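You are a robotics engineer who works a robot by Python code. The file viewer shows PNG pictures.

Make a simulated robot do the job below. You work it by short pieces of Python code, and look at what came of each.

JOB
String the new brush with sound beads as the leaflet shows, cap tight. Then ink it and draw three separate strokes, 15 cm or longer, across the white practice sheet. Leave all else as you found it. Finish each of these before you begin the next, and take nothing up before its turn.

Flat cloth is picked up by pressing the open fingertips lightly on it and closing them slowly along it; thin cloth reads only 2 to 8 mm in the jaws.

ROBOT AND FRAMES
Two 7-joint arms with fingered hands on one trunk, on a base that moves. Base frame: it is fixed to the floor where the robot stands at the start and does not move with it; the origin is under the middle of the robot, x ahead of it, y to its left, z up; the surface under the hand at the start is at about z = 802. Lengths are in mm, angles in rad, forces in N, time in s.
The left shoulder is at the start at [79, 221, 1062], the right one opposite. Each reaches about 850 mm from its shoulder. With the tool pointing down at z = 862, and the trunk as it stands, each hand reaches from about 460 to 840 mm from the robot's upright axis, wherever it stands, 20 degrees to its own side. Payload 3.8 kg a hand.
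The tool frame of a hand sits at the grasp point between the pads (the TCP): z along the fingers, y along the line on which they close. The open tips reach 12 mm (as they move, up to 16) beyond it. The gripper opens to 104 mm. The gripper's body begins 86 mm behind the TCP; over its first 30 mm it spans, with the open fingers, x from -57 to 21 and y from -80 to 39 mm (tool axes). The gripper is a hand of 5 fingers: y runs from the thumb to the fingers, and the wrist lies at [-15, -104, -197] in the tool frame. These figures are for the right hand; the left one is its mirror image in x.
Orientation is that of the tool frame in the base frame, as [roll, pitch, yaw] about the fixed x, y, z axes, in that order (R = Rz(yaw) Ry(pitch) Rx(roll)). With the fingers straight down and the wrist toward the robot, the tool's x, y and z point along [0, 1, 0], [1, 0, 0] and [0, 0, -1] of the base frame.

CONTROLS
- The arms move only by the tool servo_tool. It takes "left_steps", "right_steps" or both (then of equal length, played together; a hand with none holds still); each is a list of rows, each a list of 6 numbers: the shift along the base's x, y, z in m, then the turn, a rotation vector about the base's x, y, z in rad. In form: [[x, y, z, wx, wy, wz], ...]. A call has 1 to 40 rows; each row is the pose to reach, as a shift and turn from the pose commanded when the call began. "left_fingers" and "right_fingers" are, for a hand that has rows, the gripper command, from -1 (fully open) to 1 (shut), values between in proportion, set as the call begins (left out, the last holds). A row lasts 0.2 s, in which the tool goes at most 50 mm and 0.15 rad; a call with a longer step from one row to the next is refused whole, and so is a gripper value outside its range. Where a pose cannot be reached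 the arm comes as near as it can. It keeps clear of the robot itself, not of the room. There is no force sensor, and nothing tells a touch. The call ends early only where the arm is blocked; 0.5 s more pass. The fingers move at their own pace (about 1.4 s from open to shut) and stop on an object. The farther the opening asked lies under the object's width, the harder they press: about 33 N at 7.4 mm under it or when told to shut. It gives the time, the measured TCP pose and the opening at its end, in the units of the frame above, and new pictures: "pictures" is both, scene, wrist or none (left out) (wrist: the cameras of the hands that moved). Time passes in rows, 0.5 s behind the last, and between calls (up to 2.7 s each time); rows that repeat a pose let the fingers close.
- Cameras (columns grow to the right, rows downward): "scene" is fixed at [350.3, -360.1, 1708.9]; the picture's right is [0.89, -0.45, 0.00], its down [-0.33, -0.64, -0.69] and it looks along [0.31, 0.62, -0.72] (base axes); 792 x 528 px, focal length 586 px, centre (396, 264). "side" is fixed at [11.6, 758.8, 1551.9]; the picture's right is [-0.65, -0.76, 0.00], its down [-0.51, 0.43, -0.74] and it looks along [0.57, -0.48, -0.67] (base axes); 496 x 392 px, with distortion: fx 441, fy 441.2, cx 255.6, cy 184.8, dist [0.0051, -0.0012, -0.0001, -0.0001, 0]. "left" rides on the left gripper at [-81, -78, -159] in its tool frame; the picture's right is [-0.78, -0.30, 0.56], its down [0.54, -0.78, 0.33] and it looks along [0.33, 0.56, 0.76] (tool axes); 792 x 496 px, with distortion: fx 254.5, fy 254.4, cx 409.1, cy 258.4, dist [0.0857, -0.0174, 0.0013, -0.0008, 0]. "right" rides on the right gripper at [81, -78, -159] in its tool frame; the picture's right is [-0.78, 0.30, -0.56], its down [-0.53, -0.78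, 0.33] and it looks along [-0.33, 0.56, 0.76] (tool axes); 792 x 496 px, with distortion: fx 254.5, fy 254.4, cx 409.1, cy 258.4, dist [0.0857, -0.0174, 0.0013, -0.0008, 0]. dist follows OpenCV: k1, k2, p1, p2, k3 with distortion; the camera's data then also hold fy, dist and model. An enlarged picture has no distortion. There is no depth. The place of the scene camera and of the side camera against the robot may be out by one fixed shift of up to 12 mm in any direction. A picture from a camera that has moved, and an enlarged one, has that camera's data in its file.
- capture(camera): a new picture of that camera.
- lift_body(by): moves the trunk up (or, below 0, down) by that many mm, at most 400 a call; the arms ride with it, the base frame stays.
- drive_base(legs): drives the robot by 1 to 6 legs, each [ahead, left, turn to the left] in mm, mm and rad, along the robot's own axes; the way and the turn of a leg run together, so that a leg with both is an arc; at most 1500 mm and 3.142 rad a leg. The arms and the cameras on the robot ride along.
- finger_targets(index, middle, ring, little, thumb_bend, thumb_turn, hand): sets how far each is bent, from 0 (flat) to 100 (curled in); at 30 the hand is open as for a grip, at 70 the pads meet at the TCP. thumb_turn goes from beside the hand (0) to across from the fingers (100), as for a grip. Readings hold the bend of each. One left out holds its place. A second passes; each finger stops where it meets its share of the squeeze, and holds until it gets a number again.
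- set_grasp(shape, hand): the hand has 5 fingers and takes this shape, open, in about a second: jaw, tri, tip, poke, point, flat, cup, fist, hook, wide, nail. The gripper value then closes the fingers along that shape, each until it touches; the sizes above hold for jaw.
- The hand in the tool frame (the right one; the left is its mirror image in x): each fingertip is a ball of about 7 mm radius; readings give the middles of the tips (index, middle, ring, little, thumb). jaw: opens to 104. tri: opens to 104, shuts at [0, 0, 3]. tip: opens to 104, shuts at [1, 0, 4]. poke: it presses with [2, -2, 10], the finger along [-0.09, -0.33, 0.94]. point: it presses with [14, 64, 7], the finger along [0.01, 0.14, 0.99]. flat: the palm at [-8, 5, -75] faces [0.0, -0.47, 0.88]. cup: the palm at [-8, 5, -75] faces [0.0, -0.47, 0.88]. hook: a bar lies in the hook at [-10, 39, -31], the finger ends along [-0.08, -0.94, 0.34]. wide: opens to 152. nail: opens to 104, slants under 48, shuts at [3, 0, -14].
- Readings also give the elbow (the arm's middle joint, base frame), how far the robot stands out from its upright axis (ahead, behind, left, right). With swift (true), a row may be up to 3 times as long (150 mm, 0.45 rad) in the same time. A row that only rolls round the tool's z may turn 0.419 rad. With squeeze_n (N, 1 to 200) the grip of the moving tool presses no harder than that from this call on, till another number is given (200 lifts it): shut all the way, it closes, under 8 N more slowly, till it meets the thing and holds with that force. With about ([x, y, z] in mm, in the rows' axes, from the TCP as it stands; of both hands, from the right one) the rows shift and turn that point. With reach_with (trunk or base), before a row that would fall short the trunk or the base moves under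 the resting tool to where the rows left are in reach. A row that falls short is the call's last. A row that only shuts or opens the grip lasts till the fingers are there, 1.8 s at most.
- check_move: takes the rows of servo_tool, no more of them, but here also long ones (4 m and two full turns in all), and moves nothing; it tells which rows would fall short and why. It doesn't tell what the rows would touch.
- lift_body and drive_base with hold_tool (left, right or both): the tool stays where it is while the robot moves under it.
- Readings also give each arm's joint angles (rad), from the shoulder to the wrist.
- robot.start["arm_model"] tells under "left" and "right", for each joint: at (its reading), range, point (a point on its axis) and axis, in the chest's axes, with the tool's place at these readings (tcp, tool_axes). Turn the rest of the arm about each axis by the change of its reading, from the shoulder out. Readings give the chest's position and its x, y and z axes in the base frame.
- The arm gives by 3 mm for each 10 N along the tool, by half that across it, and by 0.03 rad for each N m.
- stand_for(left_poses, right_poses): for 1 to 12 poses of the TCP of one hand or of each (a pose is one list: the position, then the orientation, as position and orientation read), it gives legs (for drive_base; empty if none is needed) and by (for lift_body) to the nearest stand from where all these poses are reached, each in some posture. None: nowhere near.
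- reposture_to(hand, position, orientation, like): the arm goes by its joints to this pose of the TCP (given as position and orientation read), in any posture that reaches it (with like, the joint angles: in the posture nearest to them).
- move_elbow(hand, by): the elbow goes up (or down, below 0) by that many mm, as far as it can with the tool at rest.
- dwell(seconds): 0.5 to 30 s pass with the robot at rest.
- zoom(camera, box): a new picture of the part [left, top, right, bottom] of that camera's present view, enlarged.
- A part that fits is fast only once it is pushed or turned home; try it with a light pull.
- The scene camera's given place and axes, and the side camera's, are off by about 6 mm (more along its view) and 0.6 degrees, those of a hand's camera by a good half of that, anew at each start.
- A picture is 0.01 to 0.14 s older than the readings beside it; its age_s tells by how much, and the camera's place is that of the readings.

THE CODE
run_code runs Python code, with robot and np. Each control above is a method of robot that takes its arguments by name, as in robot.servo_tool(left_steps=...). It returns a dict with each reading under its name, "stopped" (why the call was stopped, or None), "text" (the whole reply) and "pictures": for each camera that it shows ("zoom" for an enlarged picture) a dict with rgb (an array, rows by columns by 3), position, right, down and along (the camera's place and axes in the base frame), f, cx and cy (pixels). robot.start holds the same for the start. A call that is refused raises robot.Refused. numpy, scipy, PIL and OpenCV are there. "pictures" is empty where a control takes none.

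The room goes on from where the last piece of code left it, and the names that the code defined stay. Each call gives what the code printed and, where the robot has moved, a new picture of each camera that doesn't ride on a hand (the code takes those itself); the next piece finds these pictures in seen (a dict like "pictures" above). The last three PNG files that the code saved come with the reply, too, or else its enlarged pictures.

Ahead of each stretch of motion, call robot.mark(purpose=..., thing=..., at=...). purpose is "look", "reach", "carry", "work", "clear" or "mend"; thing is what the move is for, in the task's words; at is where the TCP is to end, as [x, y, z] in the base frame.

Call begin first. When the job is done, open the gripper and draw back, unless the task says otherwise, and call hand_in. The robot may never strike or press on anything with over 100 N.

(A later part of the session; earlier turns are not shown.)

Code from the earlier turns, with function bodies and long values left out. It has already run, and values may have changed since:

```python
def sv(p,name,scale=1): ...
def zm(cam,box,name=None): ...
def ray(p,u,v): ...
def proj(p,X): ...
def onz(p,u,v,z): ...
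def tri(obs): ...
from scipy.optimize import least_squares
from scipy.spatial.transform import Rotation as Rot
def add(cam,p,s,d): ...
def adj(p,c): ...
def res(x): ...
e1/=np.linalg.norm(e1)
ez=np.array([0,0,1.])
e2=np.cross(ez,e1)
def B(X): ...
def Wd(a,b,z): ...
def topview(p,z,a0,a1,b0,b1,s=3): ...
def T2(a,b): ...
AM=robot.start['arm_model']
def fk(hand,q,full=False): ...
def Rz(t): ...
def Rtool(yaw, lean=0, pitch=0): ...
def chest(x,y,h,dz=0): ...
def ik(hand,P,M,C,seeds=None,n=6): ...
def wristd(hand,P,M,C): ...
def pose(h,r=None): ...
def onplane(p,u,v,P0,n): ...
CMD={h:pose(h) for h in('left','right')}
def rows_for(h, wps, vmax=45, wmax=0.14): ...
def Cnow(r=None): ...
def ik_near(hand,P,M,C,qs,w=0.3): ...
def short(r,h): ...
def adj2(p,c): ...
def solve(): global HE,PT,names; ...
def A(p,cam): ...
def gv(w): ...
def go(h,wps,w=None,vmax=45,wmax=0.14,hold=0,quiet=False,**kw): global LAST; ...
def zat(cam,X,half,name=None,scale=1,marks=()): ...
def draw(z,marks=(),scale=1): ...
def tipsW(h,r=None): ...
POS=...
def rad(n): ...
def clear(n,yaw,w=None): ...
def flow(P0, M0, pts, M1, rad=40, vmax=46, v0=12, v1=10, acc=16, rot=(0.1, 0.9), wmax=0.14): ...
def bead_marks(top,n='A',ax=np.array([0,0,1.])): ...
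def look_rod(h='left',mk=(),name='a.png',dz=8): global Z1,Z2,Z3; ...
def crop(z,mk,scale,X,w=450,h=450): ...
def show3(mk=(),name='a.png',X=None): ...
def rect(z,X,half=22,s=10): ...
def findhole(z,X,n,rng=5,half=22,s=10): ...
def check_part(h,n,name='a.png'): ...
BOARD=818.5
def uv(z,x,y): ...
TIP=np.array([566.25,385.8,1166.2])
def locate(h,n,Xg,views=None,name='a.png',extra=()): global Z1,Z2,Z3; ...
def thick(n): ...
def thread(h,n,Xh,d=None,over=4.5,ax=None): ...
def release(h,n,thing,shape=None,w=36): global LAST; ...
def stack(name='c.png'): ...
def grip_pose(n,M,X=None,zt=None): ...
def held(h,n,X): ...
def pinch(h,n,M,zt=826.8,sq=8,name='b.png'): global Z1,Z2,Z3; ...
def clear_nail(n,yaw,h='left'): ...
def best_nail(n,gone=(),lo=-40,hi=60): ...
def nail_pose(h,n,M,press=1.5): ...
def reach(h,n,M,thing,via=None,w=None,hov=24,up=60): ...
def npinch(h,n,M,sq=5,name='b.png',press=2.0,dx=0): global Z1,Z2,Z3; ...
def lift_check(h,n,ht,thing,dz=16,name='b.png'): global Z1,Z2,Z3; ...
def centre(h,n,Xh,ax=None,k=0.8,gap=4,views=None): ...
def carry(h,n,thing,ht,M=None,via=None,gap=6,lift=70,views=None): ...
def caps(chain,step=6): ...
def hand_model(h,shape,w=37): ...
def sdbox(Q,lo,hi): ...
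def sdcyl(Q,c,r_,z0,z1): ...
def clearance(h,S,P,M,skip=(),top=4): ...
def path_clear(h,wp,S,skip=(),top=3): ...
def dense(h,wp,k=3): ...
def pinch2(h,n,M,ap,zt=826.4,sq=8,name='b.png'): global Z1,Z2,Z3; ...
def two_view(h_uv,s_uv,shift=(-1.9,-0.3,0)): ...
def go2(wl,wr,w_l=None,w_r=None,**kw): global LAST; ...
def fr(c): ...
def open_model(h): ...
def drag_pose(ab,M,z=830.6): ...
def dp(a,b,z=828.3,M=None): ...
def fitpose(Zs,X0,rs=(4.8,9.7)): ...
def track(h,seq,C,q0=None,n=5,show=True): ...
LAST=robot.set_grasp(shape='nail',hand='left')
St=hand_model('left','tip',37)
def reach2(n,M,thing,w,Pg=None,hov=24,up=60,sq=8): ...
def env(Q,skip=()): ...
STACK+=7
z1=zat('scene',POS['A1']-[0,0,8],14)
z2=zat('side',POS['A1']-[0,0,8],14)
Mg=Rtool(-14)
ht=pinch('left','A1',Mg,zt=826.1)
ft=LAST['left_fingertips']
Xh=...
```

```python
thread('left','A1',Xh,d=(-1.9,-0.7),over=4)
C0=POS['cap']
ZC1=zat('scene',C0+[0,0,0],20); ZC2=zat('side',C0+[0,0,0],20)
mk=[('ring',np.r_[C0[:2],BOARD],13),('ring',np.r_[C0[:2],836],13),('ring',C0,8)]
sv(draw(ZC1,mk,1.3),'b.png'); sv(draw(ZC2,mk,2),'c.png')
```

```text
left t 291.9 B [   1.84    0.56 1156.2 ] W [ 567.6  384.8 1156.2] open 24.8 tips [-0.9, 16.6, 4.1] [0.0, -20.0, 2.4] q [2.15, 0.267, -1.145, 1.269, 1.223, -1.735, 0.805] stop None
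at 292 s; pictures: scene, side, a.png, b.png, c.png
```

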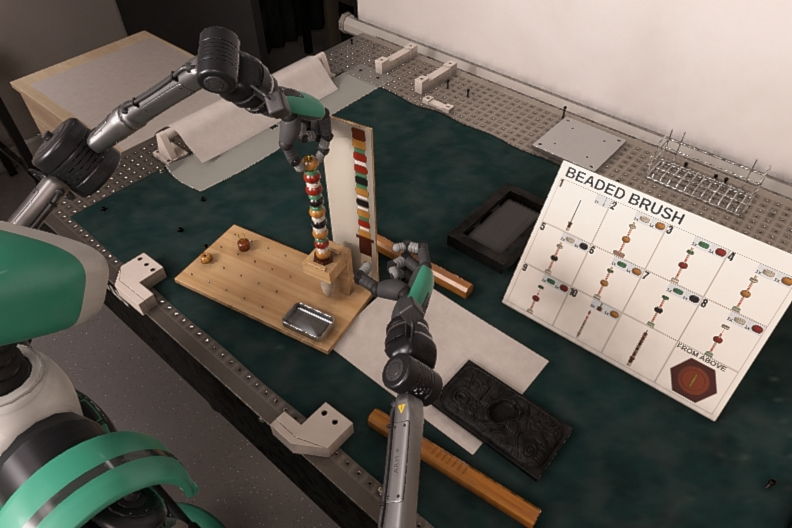

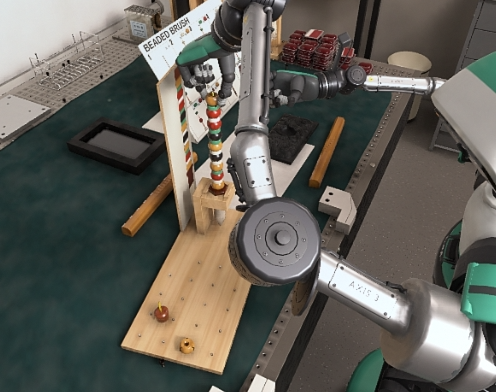

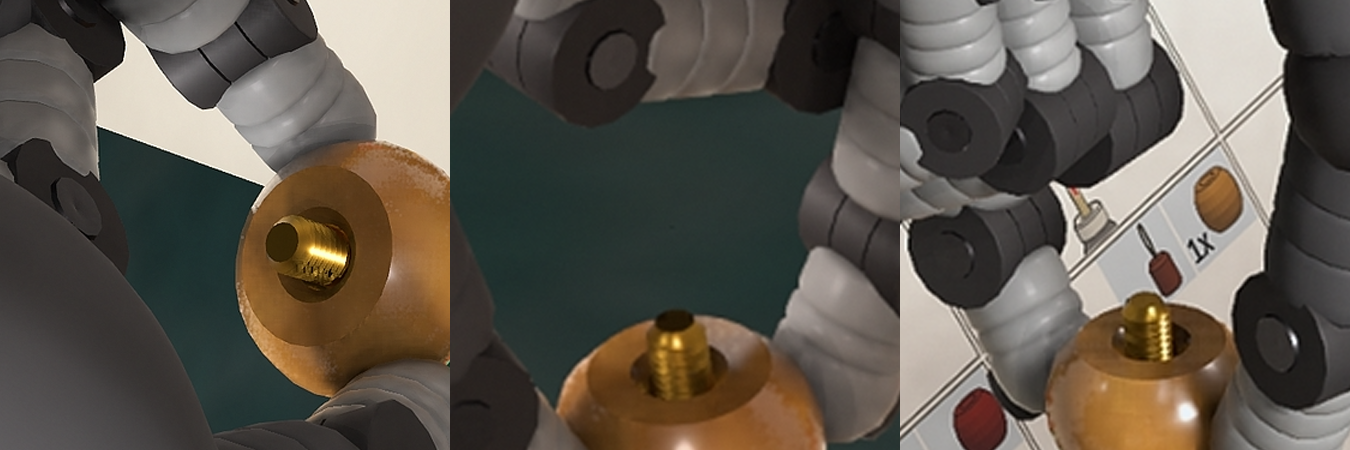

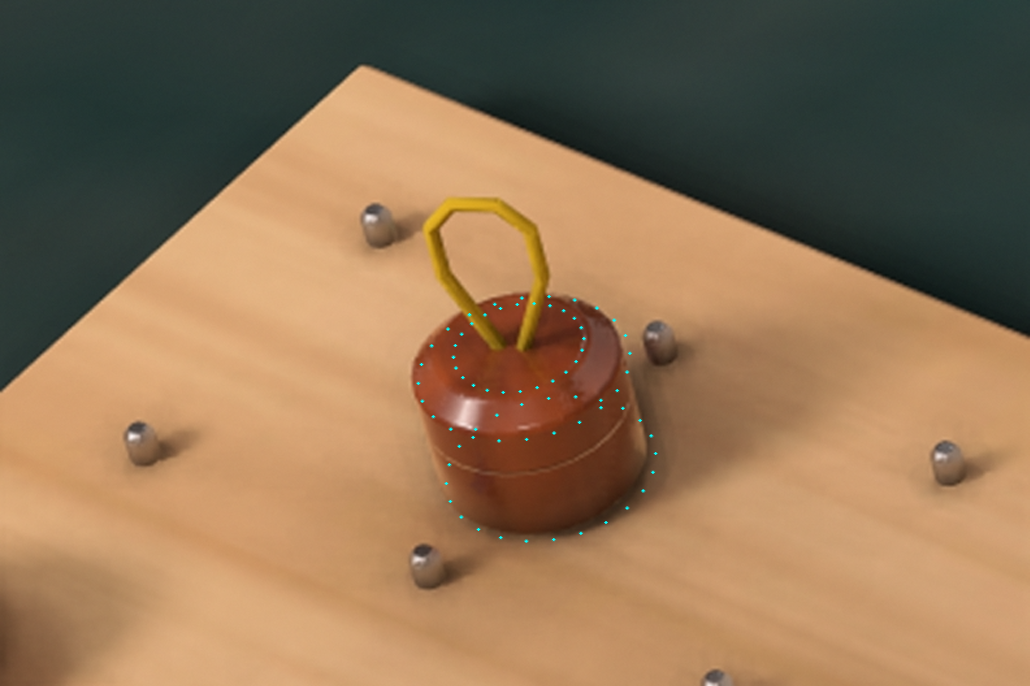

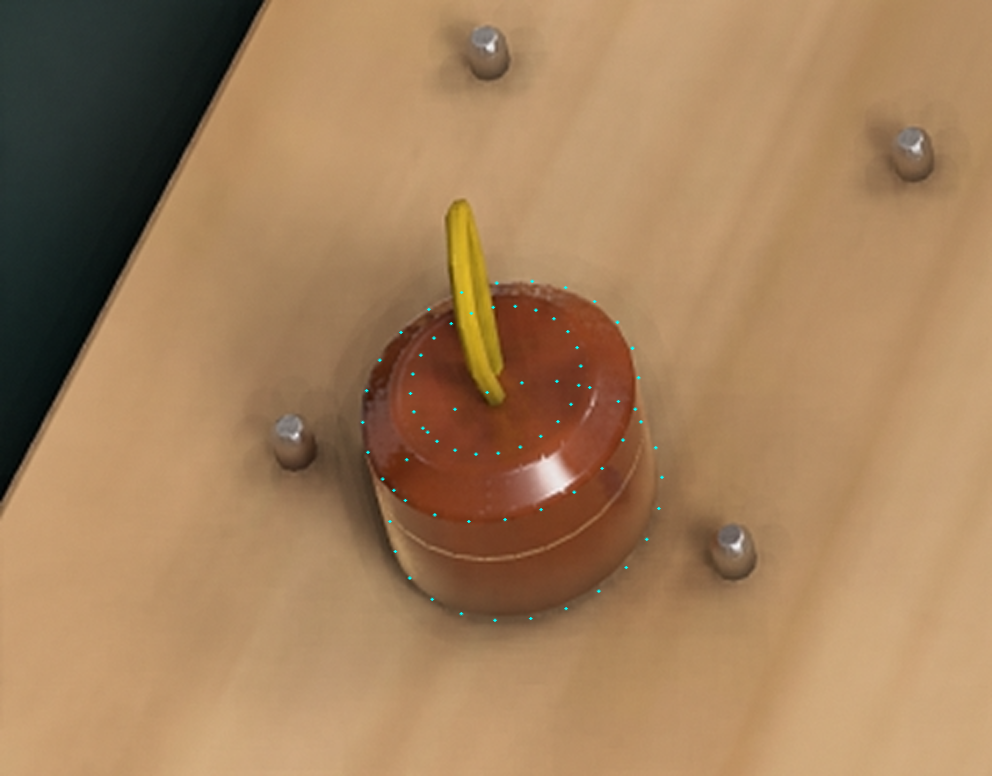

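```python
robot.mark(purpose='clear',thing='amber bead',at=[float(x) for x in CMD['left'][0]])
go('left',[CMD['left']],w=40,squeeze_n=200,quiet=True); POS.pop('A1'); STACK+=16.4
stack('a.png')
a1=A(ZC1,'scene'); a2=A(ZC2,'side')
print('loop base',tri([(a1,510/1.3,350/1.3),(a2,497/2,388/2)]), 'loop top',tri([(a1,476/1.3,203/1.3),(a2,457/2,212/2)]))
def ringfit(obs,x0):
    def f(x):
        out=[]
        for a,pts,k in obs:
            for u,v in pts:
                p=onz(a,u,v,x[3+k] if k>=0 else BOARD); out.append(np.linalg.norm(p[:2]-x[:2])-x[2])
        return out
    s=least_squares(f,x0); return s.x,np.abs(s.fun).max()
obs=[(a1,np.array([(411,375),(440,418),(500,433),(570,417),(610,385),(622,350),(590,305),(540,292)])/1.3,0),
     (a1,np.array([(450,462),(510,474),(570,461),(615,430)])/1.3,1),(a1,np.array([(470,520),(530,532),(600,515),(640,478)])/1.3,-1),
     (a2,np.array([(363,425),(395,490),(470,521),(550,505),(610,455),(636,385),(600,303),(520,282),(400,335)])/2,0),
     (a2,np.array([(400,530),(480,559),(560,541),(620,490)])/2,1),(a2,np.array([(420,585),(500,615),(570,600),(635,550)])/2,-1)]
x,e=ringfit(obs,np.r_[C0[:2],13,836,828]); print(x,e,B(np.r_[x[:2],0]))
CAPX=x
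print(np.round(AM['left']['range'],2).tolist())
C=Cnow()
track('left',[(str(y),TIP+[0,0,dz]+Rtool(y)[:,1]*2,Rtool(y)) for y,dz in [(40,22),(60,22),(70,22),(70,0),(80,0),(40,0),(0,0),(-30,0),(-50,0),(-65,0),(-75,0),(-85,0)]],C);
```

```text
loop base (array([457.51, 605.89, 839.42]), [0.14, 0.14]) loop top (array([458.58, 604.62, 865.73]), [0.86, 0.86])
[458.09 606.01  12.59 836.76 829.64] 0.9941251290191566 [-242.48   35.72    0.  ]
[[-1.15, 2.97], [-0.4, 2.57], [-2.57, 2.57], [0.03, 2.51], [-2.86, 2.86], [-2.01, 2.01], [-3.0, 3.0]]
40 569 err 0.0 [ 2.18  0.04 -1.01  1.03  0.9  -2.01  1.02] margin 0.0 elbow [ 265.  477. 1181.]
60 592 err 0.0 [ 2.37 -0.03 -1.37  0.82  1.17 -2.01  1.32] margin 0.0 elbow [ 252.  444. 1222.]
70 606 err 0.0 [ 2.46 -0.13 -1.57  0.65  1.34 -2.01  1.41] margin 0.0 elbow [ 249.  412. 1234.]
70 594 err 0.0 [ 2.42 -0.06 -1.56  0.79  1.34 -2.01  1.5 ] margin 0.0 elbow [ 251.  433. 1227.]
80 609 err 0.0 [ 2.49 -0.19 -1.8   0.6   1.55 -2.01  1.56] margin 0.0 elbow [ 251.  395. 1233.]
40 557 err 0.0 [ 2.29  0.15 -1.31  1.12  1.22 -1.86  1.16] margin 0.15 elbow [ 244.  499. 1204.]
0 542 err 0.0 [ 2.05  0.23 -0.95  1.22  1.19 -1.74  0.5 ] margin 0.27 elbow [ 252.  533. 1148.]
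-30 563 err 0.0 [ 1.96  0.15 -0.7   1.07  1.25 -1.77 -0.07] margin 0.24 elbow [ 267.  519. 1127.]
-50 589 err 0.0 [ 1.97  0.04 -0.54  0.85  1.26 -1.86 -0.47] margin 0.15 elbow [ 277.  492. 1133.]
-65 612 err 0.0 [ 2.06 -0.06 -0.41  0.56  1.21 -1.94 -0.81] margin 0.07 elbow [ 279.  463. 1160.]
-75 627 err 3.7 [ 2.23 -0.15 -0.29  0.19  1.09 -1.95 -1.12] margin 0.05 elbow [ 265.  435. 1204.]
-85 643 err 15.0 [ 2.25 -0.1  -0.84  0.19  1.69 -1.96 -1.24] margin 0.05 elbow [ 266.  435. 1202.]
at 294 s; pictures: scene, side, a.png
```

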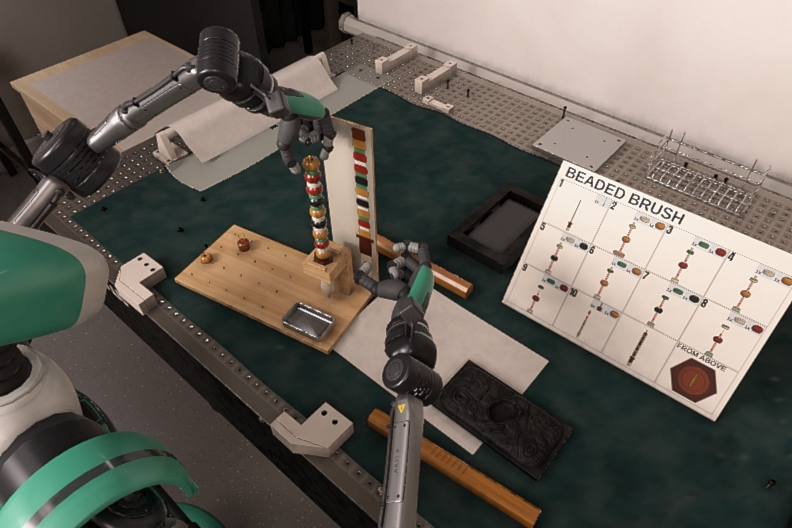

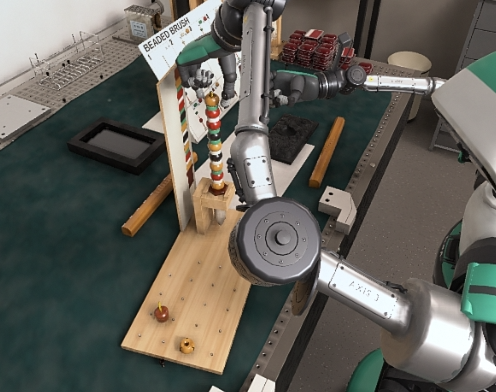

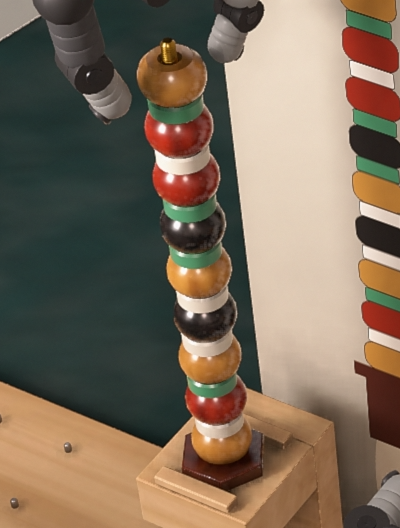

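```python
Xh,ax=locate('left','A1',TIP-[0,0,8],name='a.png')
z=zat('side',Wd(0,0,1100),33,'b.png',scale=2); z=zat('side',Wd(0,0,990),33,'c.png',scale=2)
```

```text
hole-tip [-0.18 -0.34 -7.97] [0.13, 0.13] all [ 0.38 -0.13 -7.83] [1.11, 0.7, 0.45] tool [ 1.1  -1.17 -1.74] axis [-0.03 -0.03  1.  ] arm err [-0.45 -0.99 -0.26]
at 294 s; pictures: a.png, b.png, c.png
```

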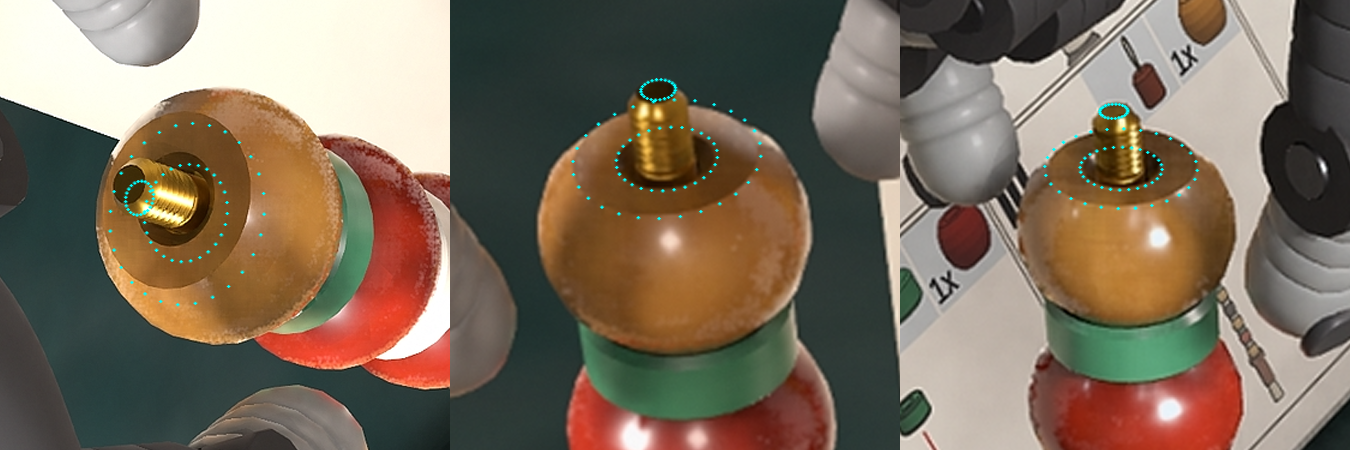

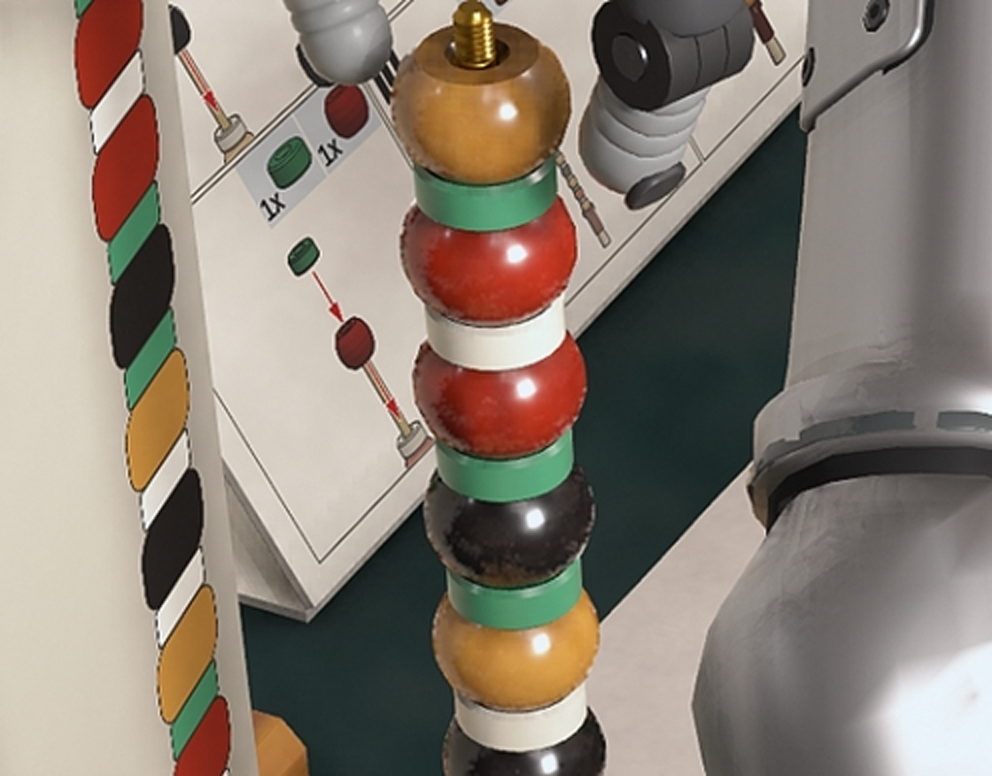

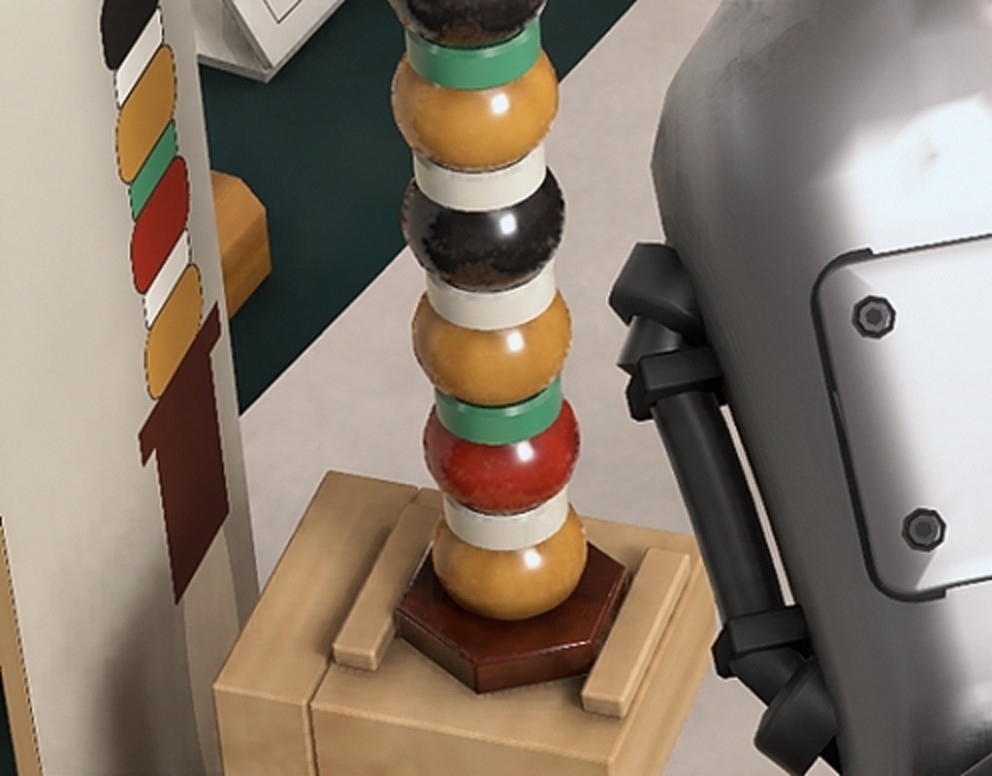

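```python
STACK=1158.2; POS['cap']=np.array([457.9,606.0,839.4])
Mg=Rtool(-15); Pg=np.r_[POS['cap'][:2],829.3+3.5]
P0,M0=CMD['left']
wp=flow(P0,M0,[P0-e1*65-e2*4+[0,0,12],Pg+[0,0,120],Pg+[0,0,52]],Mg,rad=35)
D=dense('left',wp); print(len(wp),path_clear('left',D,hand_model('left','tip',40)))
print(robot.check_move(left_steps=rows_for('left',wp+[(Pg,Mg)]))['text'])
# turning range over the rod, from the present posture
for ys in ([15,40,60,70,80],[15,-20,-45,-60,-70]):
    print(robot.check_move(left_steps=rows_for('left',[(TIP+[0,0,20],Rtool(15))]+[(TIP+[0,0,9],Rtool(y)) for y in ys],wmax=0.3))['text'])
print(robot.check_move(left_steps=rows_for('left',[(TIP+[0,0,21],Rtool(y)) for y in (15,40,60,70)],wmax=0.3))['text'])
```

```text
12 [(5.1, 2, 'index', 'stack'), (5.4, 1, 'index', 'stack'), (6.2, 3, 'index', 'stack')]
every row is in reach
left fingertips at the last pose, as now bent (base frame): [[484.0, 599.0, 829.0], [456.0, 615.0, 881.0], [457.0, 632.0, 890.0], [460.0, 643.0, 897.0], [432.0, 613.0, 830.0]]
every row is in reach
left fingertips at the last pose, as now bent (base frame): [[571.0, 412.0, 1171.0], [557.0, 383.0, 1223.0], [540.0, 383.0, 1232.0], [528.0, 384.0, 1239.0], [561.0, 359.0, 1172.0]]
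every row is in reach
left fingertips at the last pose, as now bent (base frame): [[575.0, 360.0, 1171.0], [573.0, 392.0, 1223.0], [587.0, 401.0, 1232.0], [598.0, 406.0, 1239.0], [557.0, 411.0, 1172.0]]
every row is in reach
left fingertips at the last pose, as now bent (base frame): [[575.0, 411.0, 1183.0], [556.0, 385.0, 1235.0], [540.0, 387.0, 1244.0], [529.0, 391.0, 1251.0], [557.0, 360.0, 1184.0]]
at 294 s; pictures: scene, side
```

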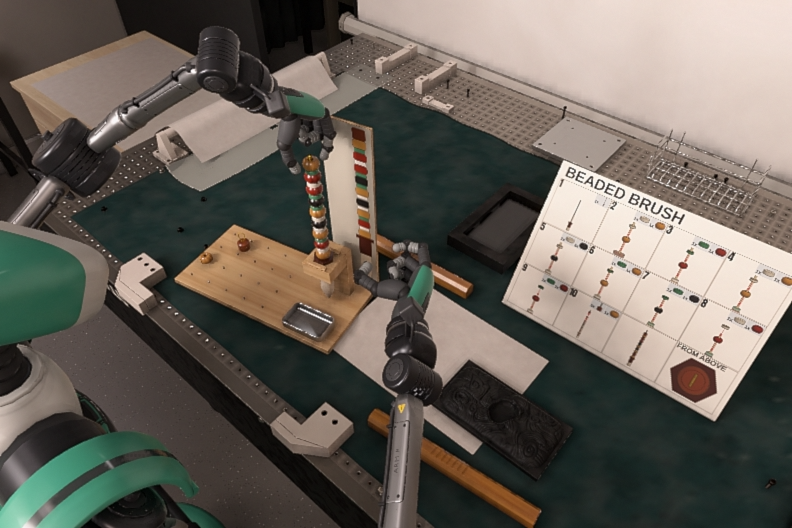

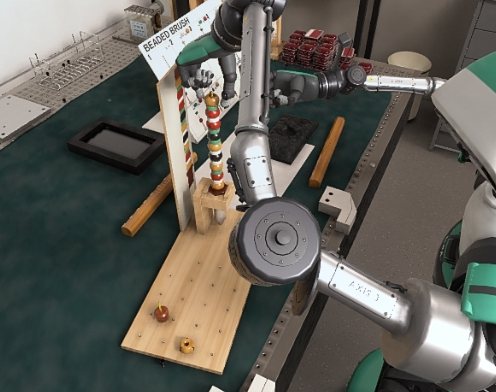

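```python
robot.mark(purpose='reach',thing='cap',at=[float(x) for x in Pg])
go('left',wp,w=70)
LAST=robot.set_grasp(shape='tri',hand='left'); short(LAST,'left'); print(LAST['left_fingertips'],LAST['left_bend'])
X=POS['cap']; Z1=zat('left',X,60); mk=[('ring',np.r_[X[:2],836.8],12.7),('ring',np.r_[X[:2],829.6],12.7),('ring',X,1)]
sv(draw(Z1,mk),'a.png')
```

```text
left t 296.4 B [-242.13   33.55  884.8 ] W [456.5 604.5 884.8] open 68.6 tips [-0.2, 42.1, 3.7] [0.4, -42.8, 3.8] q [1.417, 1.176, -1.035, 1.803, 1.51, -1.119, -0.084] stop None
left t 297.3 B [-241.97   33.44  885.  ] W [456.5 604.3 885. ] open 97.4 tips [-8.4, 59.0, 2.4] [0.0, -58.9, 2.4] q [1.417, 1.176, -1.035, 1.803, 1.51, -1.121, -0.082] stop None
[[-8.4, 59.0, 2.4], [8.6, 56.2, 3.9], [25.4, -6.3, -54.8], [36.1, -8.2, -61.9], [0.0, -58.9, 2.4]] [31.0, 32.0, 95.0, 96.0, 34.0, 98.0]
at 297 s; pictures: scene, side, a.png
```

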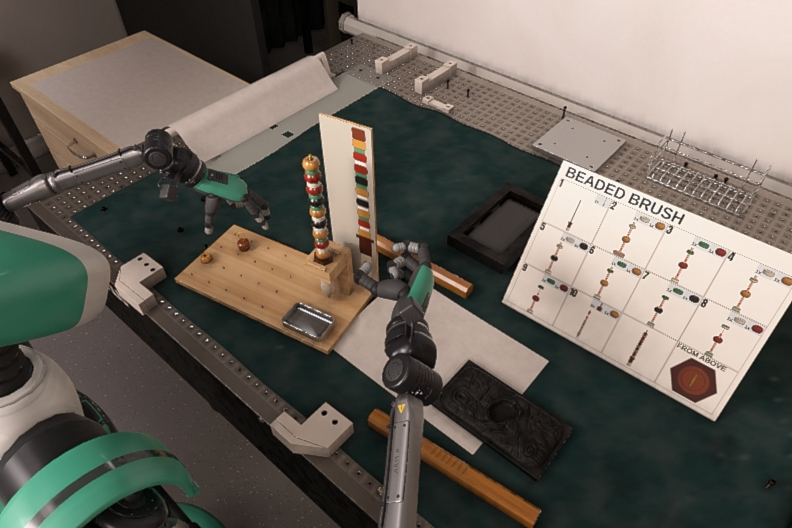

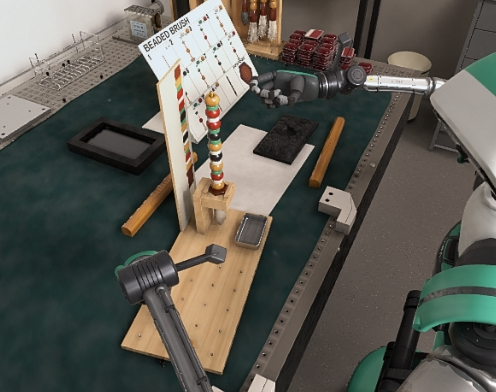

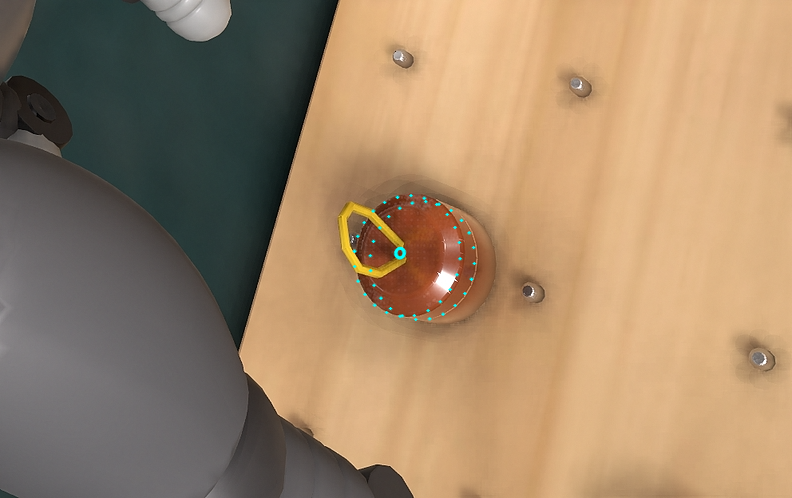

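```python
Pg=np.r_[POS['cap'][:2],832.6]+Mg[:,1]*0.3
go('left',[(Pg+[0,0,14],Mg,13),(Pg+[0,0,4],Mg,10),(Pg,Mg,4)],w=38); print(LAST['left_fingertips'],pose('left')[0]-Pg)
go('left',[(Pg,Mg)],w=0,squeeze_n=14,hold=2); print(LAST['left_fingertips'])
def cap_marks(X,ax=ez):
    R_=Rot.from_rotvec(np.cross(ez,ax)).as_matrix(); ts=np.linspace(0,2*np.pi,28,endpoint=False); c=np.stack([np.cos(ts),np.sin(ts),0*ts],1)
    return [('pts',X+(c*12.7+[0,0,dz])@R_.T) for dz in (-2.6,-9.8,-21.2)]+[('ring',X,1)]
X=POS['cap']; Z1=zat('left',X,46); Z2=zat('scene',X,30); Z3=zat('side',X,30); show3(cap_marks(X),'a.png',X-[0,0,5])
```

```text
left t 298.9 B [-242.88   35.28  831.4 ] W [457.5 606.1 831.4] open 34.0 tips [-7.5, 20.9, 2.9] [-1.3, -18.9, 2.1] q [1.351, 1.178, -1.105, 1.787, 1.471, -0.995, -0.106] stop None
[[-7.5, 20.9, 2.9], [9.3, 22.6, 3.7], [25.1, -8.1, -56.3], [36.2, -7.8, -63.4], [-1.3, -18.9, 2.1]] [-0.69  0.18 -1.2 ]
left t 300.5 B [-242.71   35.53  831.3 ] W [457.8 606.1 831.3] open 17.8 tips [-8.5, 13.6, 4.9] [0.0, -18.1, 2.4] q [1.351, 1.178, -1.105, 1.785, 1.471, -0.995, -0.106] stop None
[[-8.5, 13.6, 4.9], [8.7, 16.2, 4.6], [25.1, -6.6, -59.1], [35.9, -7.5, -65.0], [0.0, -18.1, 2.4]]
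at 300 s; pictures: scene, side, a.png
```

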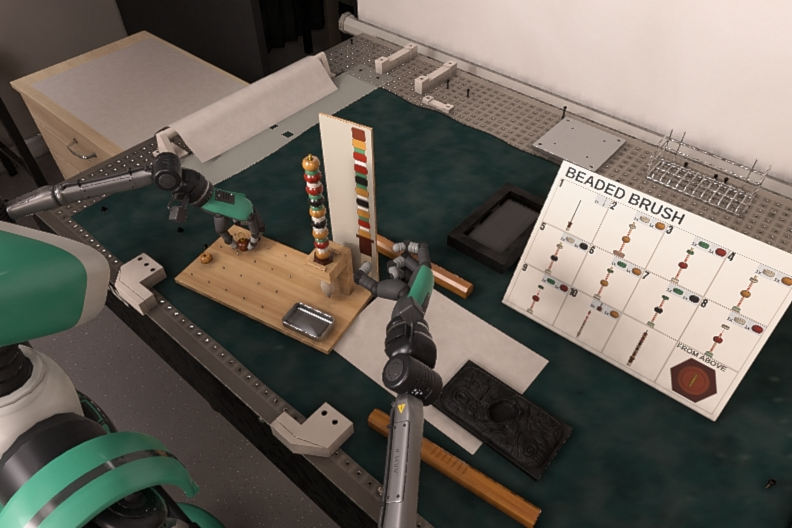

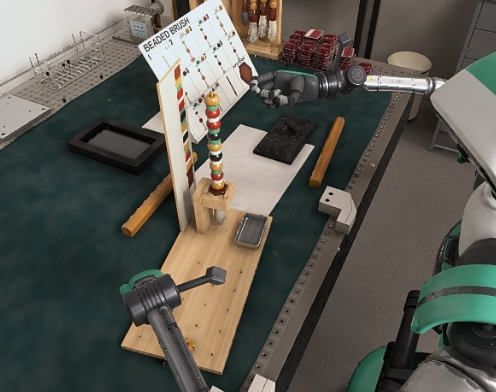

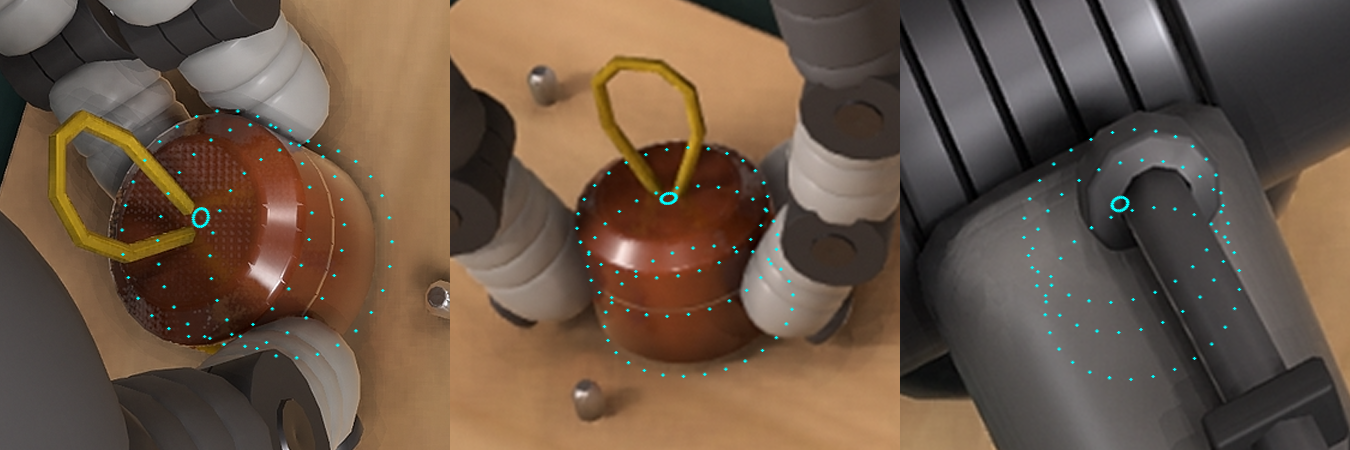

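```python
htc=np.array([0.3,-1.8,-8.0]); Mc=Rtool(45); P0,M0=CMD['left']
Ph=TIP+[0,0,6+20.5]-Mc@htc
wp=flow(P0,M0,[P0+[0,0,70],Ph-70*e1-20*e2+[0,0,14],Ph],Mc,rad=[50,30],v0=9,v1=3,acc=12)
c=robot.check_move(left_steps=rows_for('left',wp))['text']; print(c[:200])
POS.pop('cap')
if c.startswith('every'):
    robot.mark(purpose='carry',thing='cap',at=[float(x) for x in Ph-[0,0,13]])
    go('left',wp); print(LAST['left_fingertips'],pose('left')[0]-Ph,LAST['chest position'])
    P,M=pose('left'); X=P+M@htc
    Z1=zat('left',X-[0,0,8],50); Z2=zat('scene',X-[0,0,8],30); Z3=zat('side',X-[0,0,8],30); show3(cap_marks(X)+[('ring',TIP,1.7)],'a.png',X-[0,0,8])
```

```text
every row is in reach
left fingertips at the last pose, as now bent (base frame): [[584.0, 390.0, 1180.0], [572.0, 404.0, 1181.0], [545.0, 399.0, 1244.0], [536.0, 406.0, 1250.0], [555.0, 374.0, 1182.0
left t 303.8 B [   0.8     3.82 1182.2 ] W [ 569.7  387.5 1182.2] open 16.8 tips [-10.1, 14.3, 3.8] [0.0, -18.1, 2.4] q [2.452, 0.108, -1.531, 1.009, 1.422, -1.805, 1.203] stop None
[[-10.1, 14.3, 3.8], [8.5, 16.0, 3.4], [25.2, -4.3, -66.3], [36.4, -5.3, -71.2], [0.0, -18.1, 2.4]] [ 1.97  0.64 -2.5 ] [61.7, 166.5, 1071.8]
at 304 s; pictures: scene, side, a.png
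```

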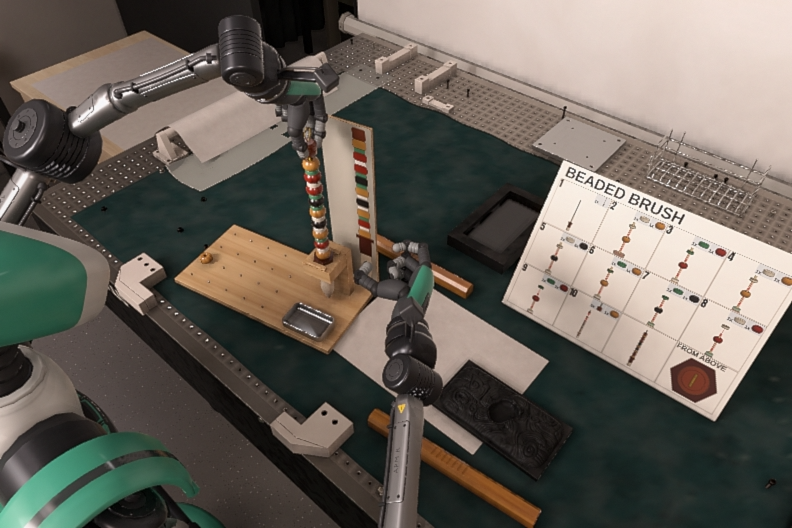

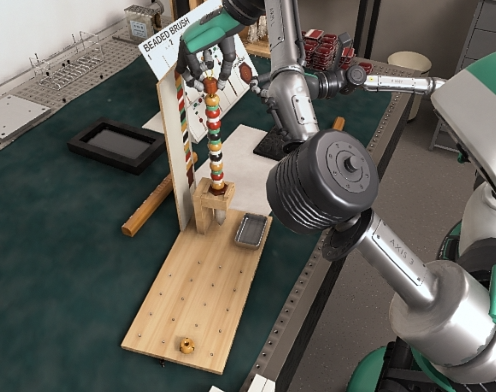

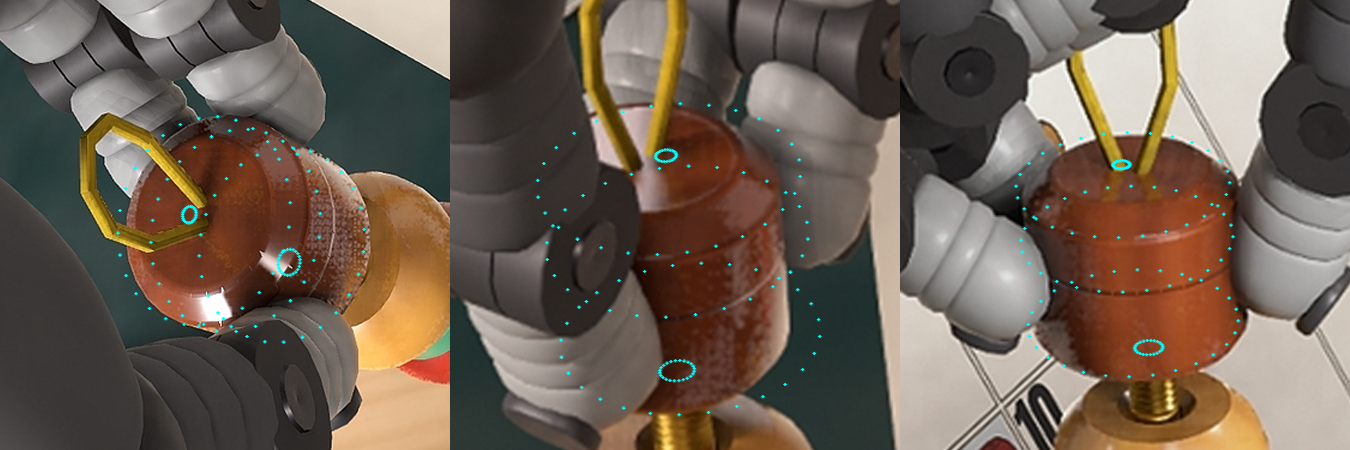

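```python
Xb,e=tri([uv(Z2,645-450,168),uv(Z3,1130-900,174)]); print('loop base-tip',Xb-TIP,e,'tool',M.T@(Xb-P))
def cap_marks(X,ax=ez,rs=(12.7,12.7,12.0),dzs=(-2.6,-9.8,-20.3)):
    R_=Rot.from_rotvec(np.cross(ez,ax)).as_matrix(); ts=np.linspace(0,2*np.pi,36,endpoint=False); c=np.stack([np.cos(ts),np.sin(ts),0*ts],1)
    return [('pts',X+(c*r_+[0,0,dz])@R_.T) for r_,dz in zip(rs,dzs)]+[('ring',X,1),('pts',[X+R_@np.array([0,0,k]) for k in range(0,28,2)])]
mk=cap_marks(Xb)+[('ring',TIP,1.7)]
sv(np.hstack([crop(Z2,mk,1.8,Xb-[0,0,2],520,700),crop(Z3,mk,2.2,Xb-[0,0,2],520,700)]),'a.png')
sv(np.hstack([crop(ZC1,cap_marks(np.array([457.7,605.95,839.4])),1.5,np.array([457.7,605.95,839.4]),520,600),crop(ZC2,cap_marks(np.array([457.7,605.95,839.4])),2,np.array([457.7,605.95,839.4]),520,600)]),'b.png')
```

```text
loop base-tip [-0.1   0.74 23.45] [0.26, 0.26] tool [ 1.83 -3.2  -7.45]
at 304 s; pictures: a.png, b.png
```

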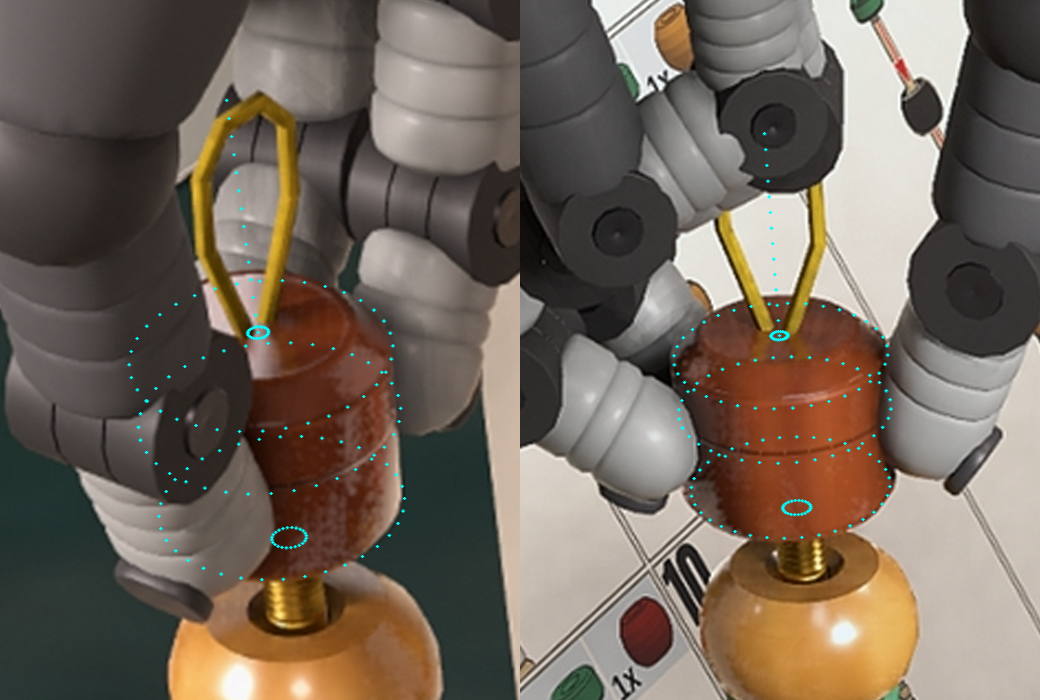

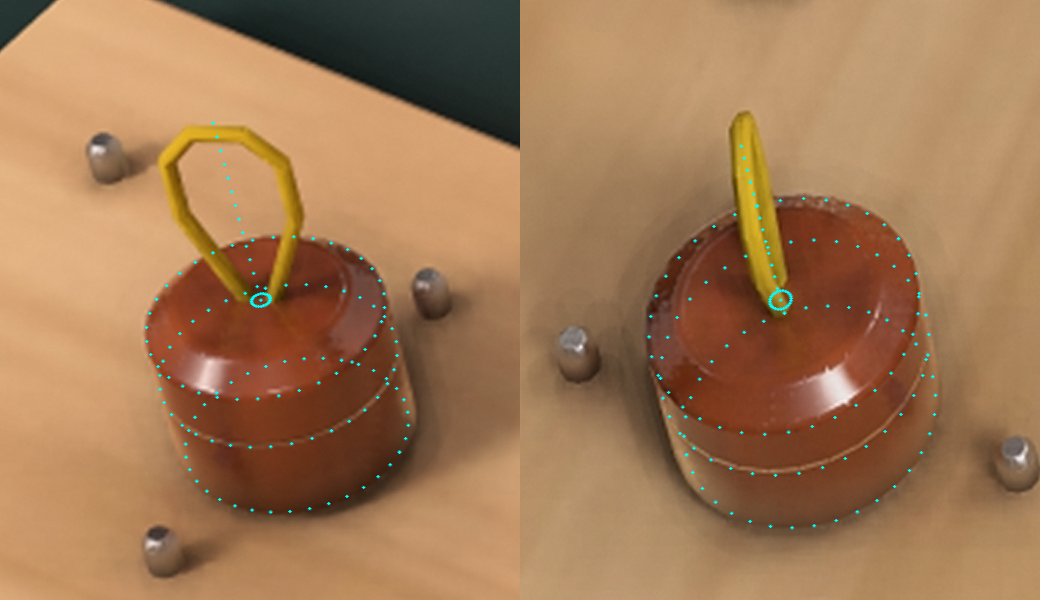

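```python
print(Rot.from_matrix(M@Mc.T).as_rotvec()*57.3)
P0,M0=CMD['left']; Cb=P0+M0@np.array([0,-2,13.0])      # cap's underside, as commanded
Mc2=Rtool(45,1.8); Pn=Cb+[0.7,-1.3,0]-Mc2@np.array([0,-2,13.0])
go('left',[(Pn+[0,0,-1],Mc2,3),(Pn+[0,0,-7],Mc2,2)]); print(pose('left')[0]-CMD['left'][0])
def cap_look(X,name='a.png',ax=ez):
    global Z1,Z2,Z3
    Z1=zat('left',X-[0,0,6],50); Z2=zat('scene',X-[0,0,6],30); Z3=zat('side',X-[0,0,6],30)
    mk=cap_marks(X,ax,rs=(12.7,12.7,12.5),dzs=(-2.6,-9.8,-21))
    sv(np.hstack([crop(Z1,[],1.25,X-[0,0,4],450,600),crop(Z2,mk,1.7,X-[0,0,4],450,600),crop(Z3,mk,2.2,X-[0,0,4],450,600)]),name)
cap_look(TIP+[0,0,17.5])
```

```text
[-0.02  0.02 -0.13]
left t 304.9 B [   2.45    2.32 1178.3 ] W [ 569.4  385.3 1178.3] open 16.8 tips [-10.1, 14.3, 3.8] [0.0, -18.1, 2.4] q [2.438, 0.14, -1.52, 1.063, 1.421, -1.787, 1.244] stop None
[ 1.25 -0.55  0.61]
at 305 s; pictures: scene, side, a.png
```

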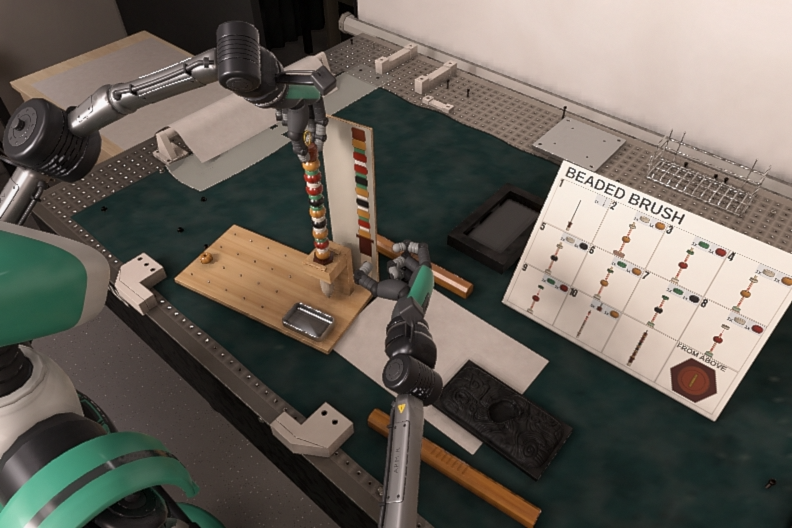

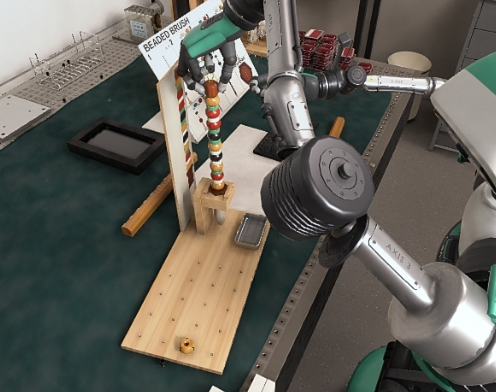

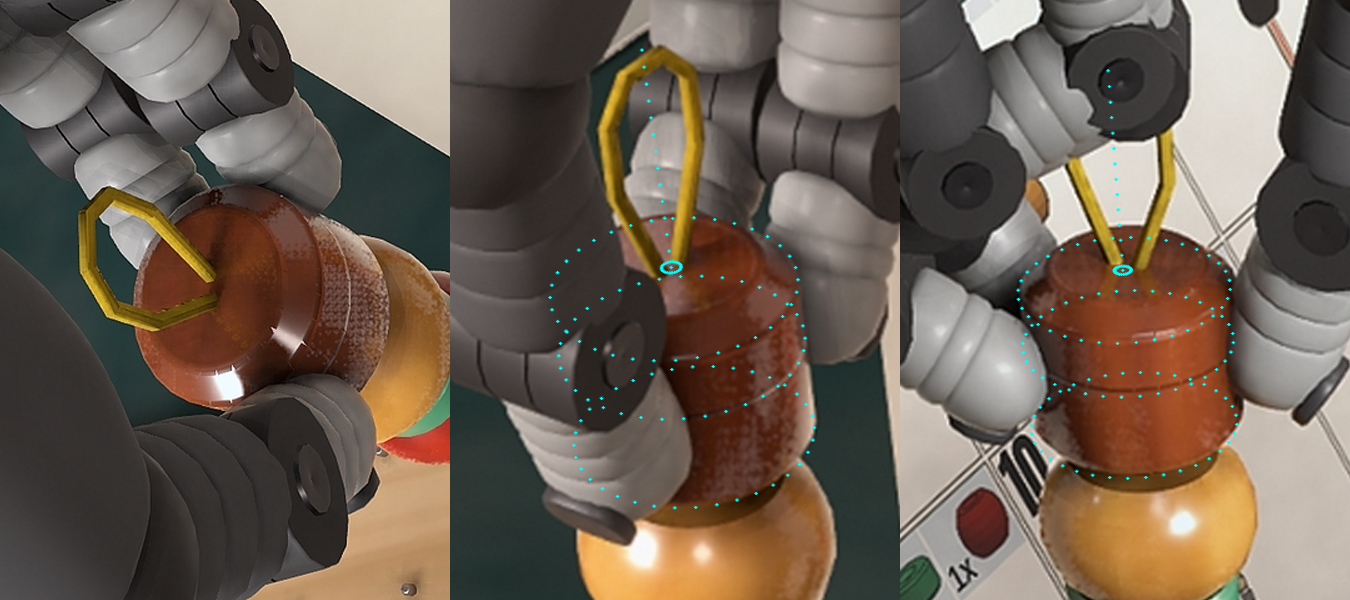

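```python
Zprev=(Z1,Z2,Z3)
P0,M0=CMD['left']
go('left',[(P0+[0,0,-3.5],M0,1.8)]); print(pose('left')[0]-CMD['left'][0])
cap_look(TIP+[0,0,15])
```

```text
left t 305.7 B [   1.97    1.8  1176.6 ] W [ 568.7  385.4 1176.6] open 16.9 tips [-10.1, 14.3, 3.8] [0.0, -18.1, 2.4] q [2.436, 0.147, -1.518, 1.075, 1.417, -1.785, 1.251] stop None
[ 0.55 -0.45  2.41]
at 306 s; pictures: scene, side, a.png
```

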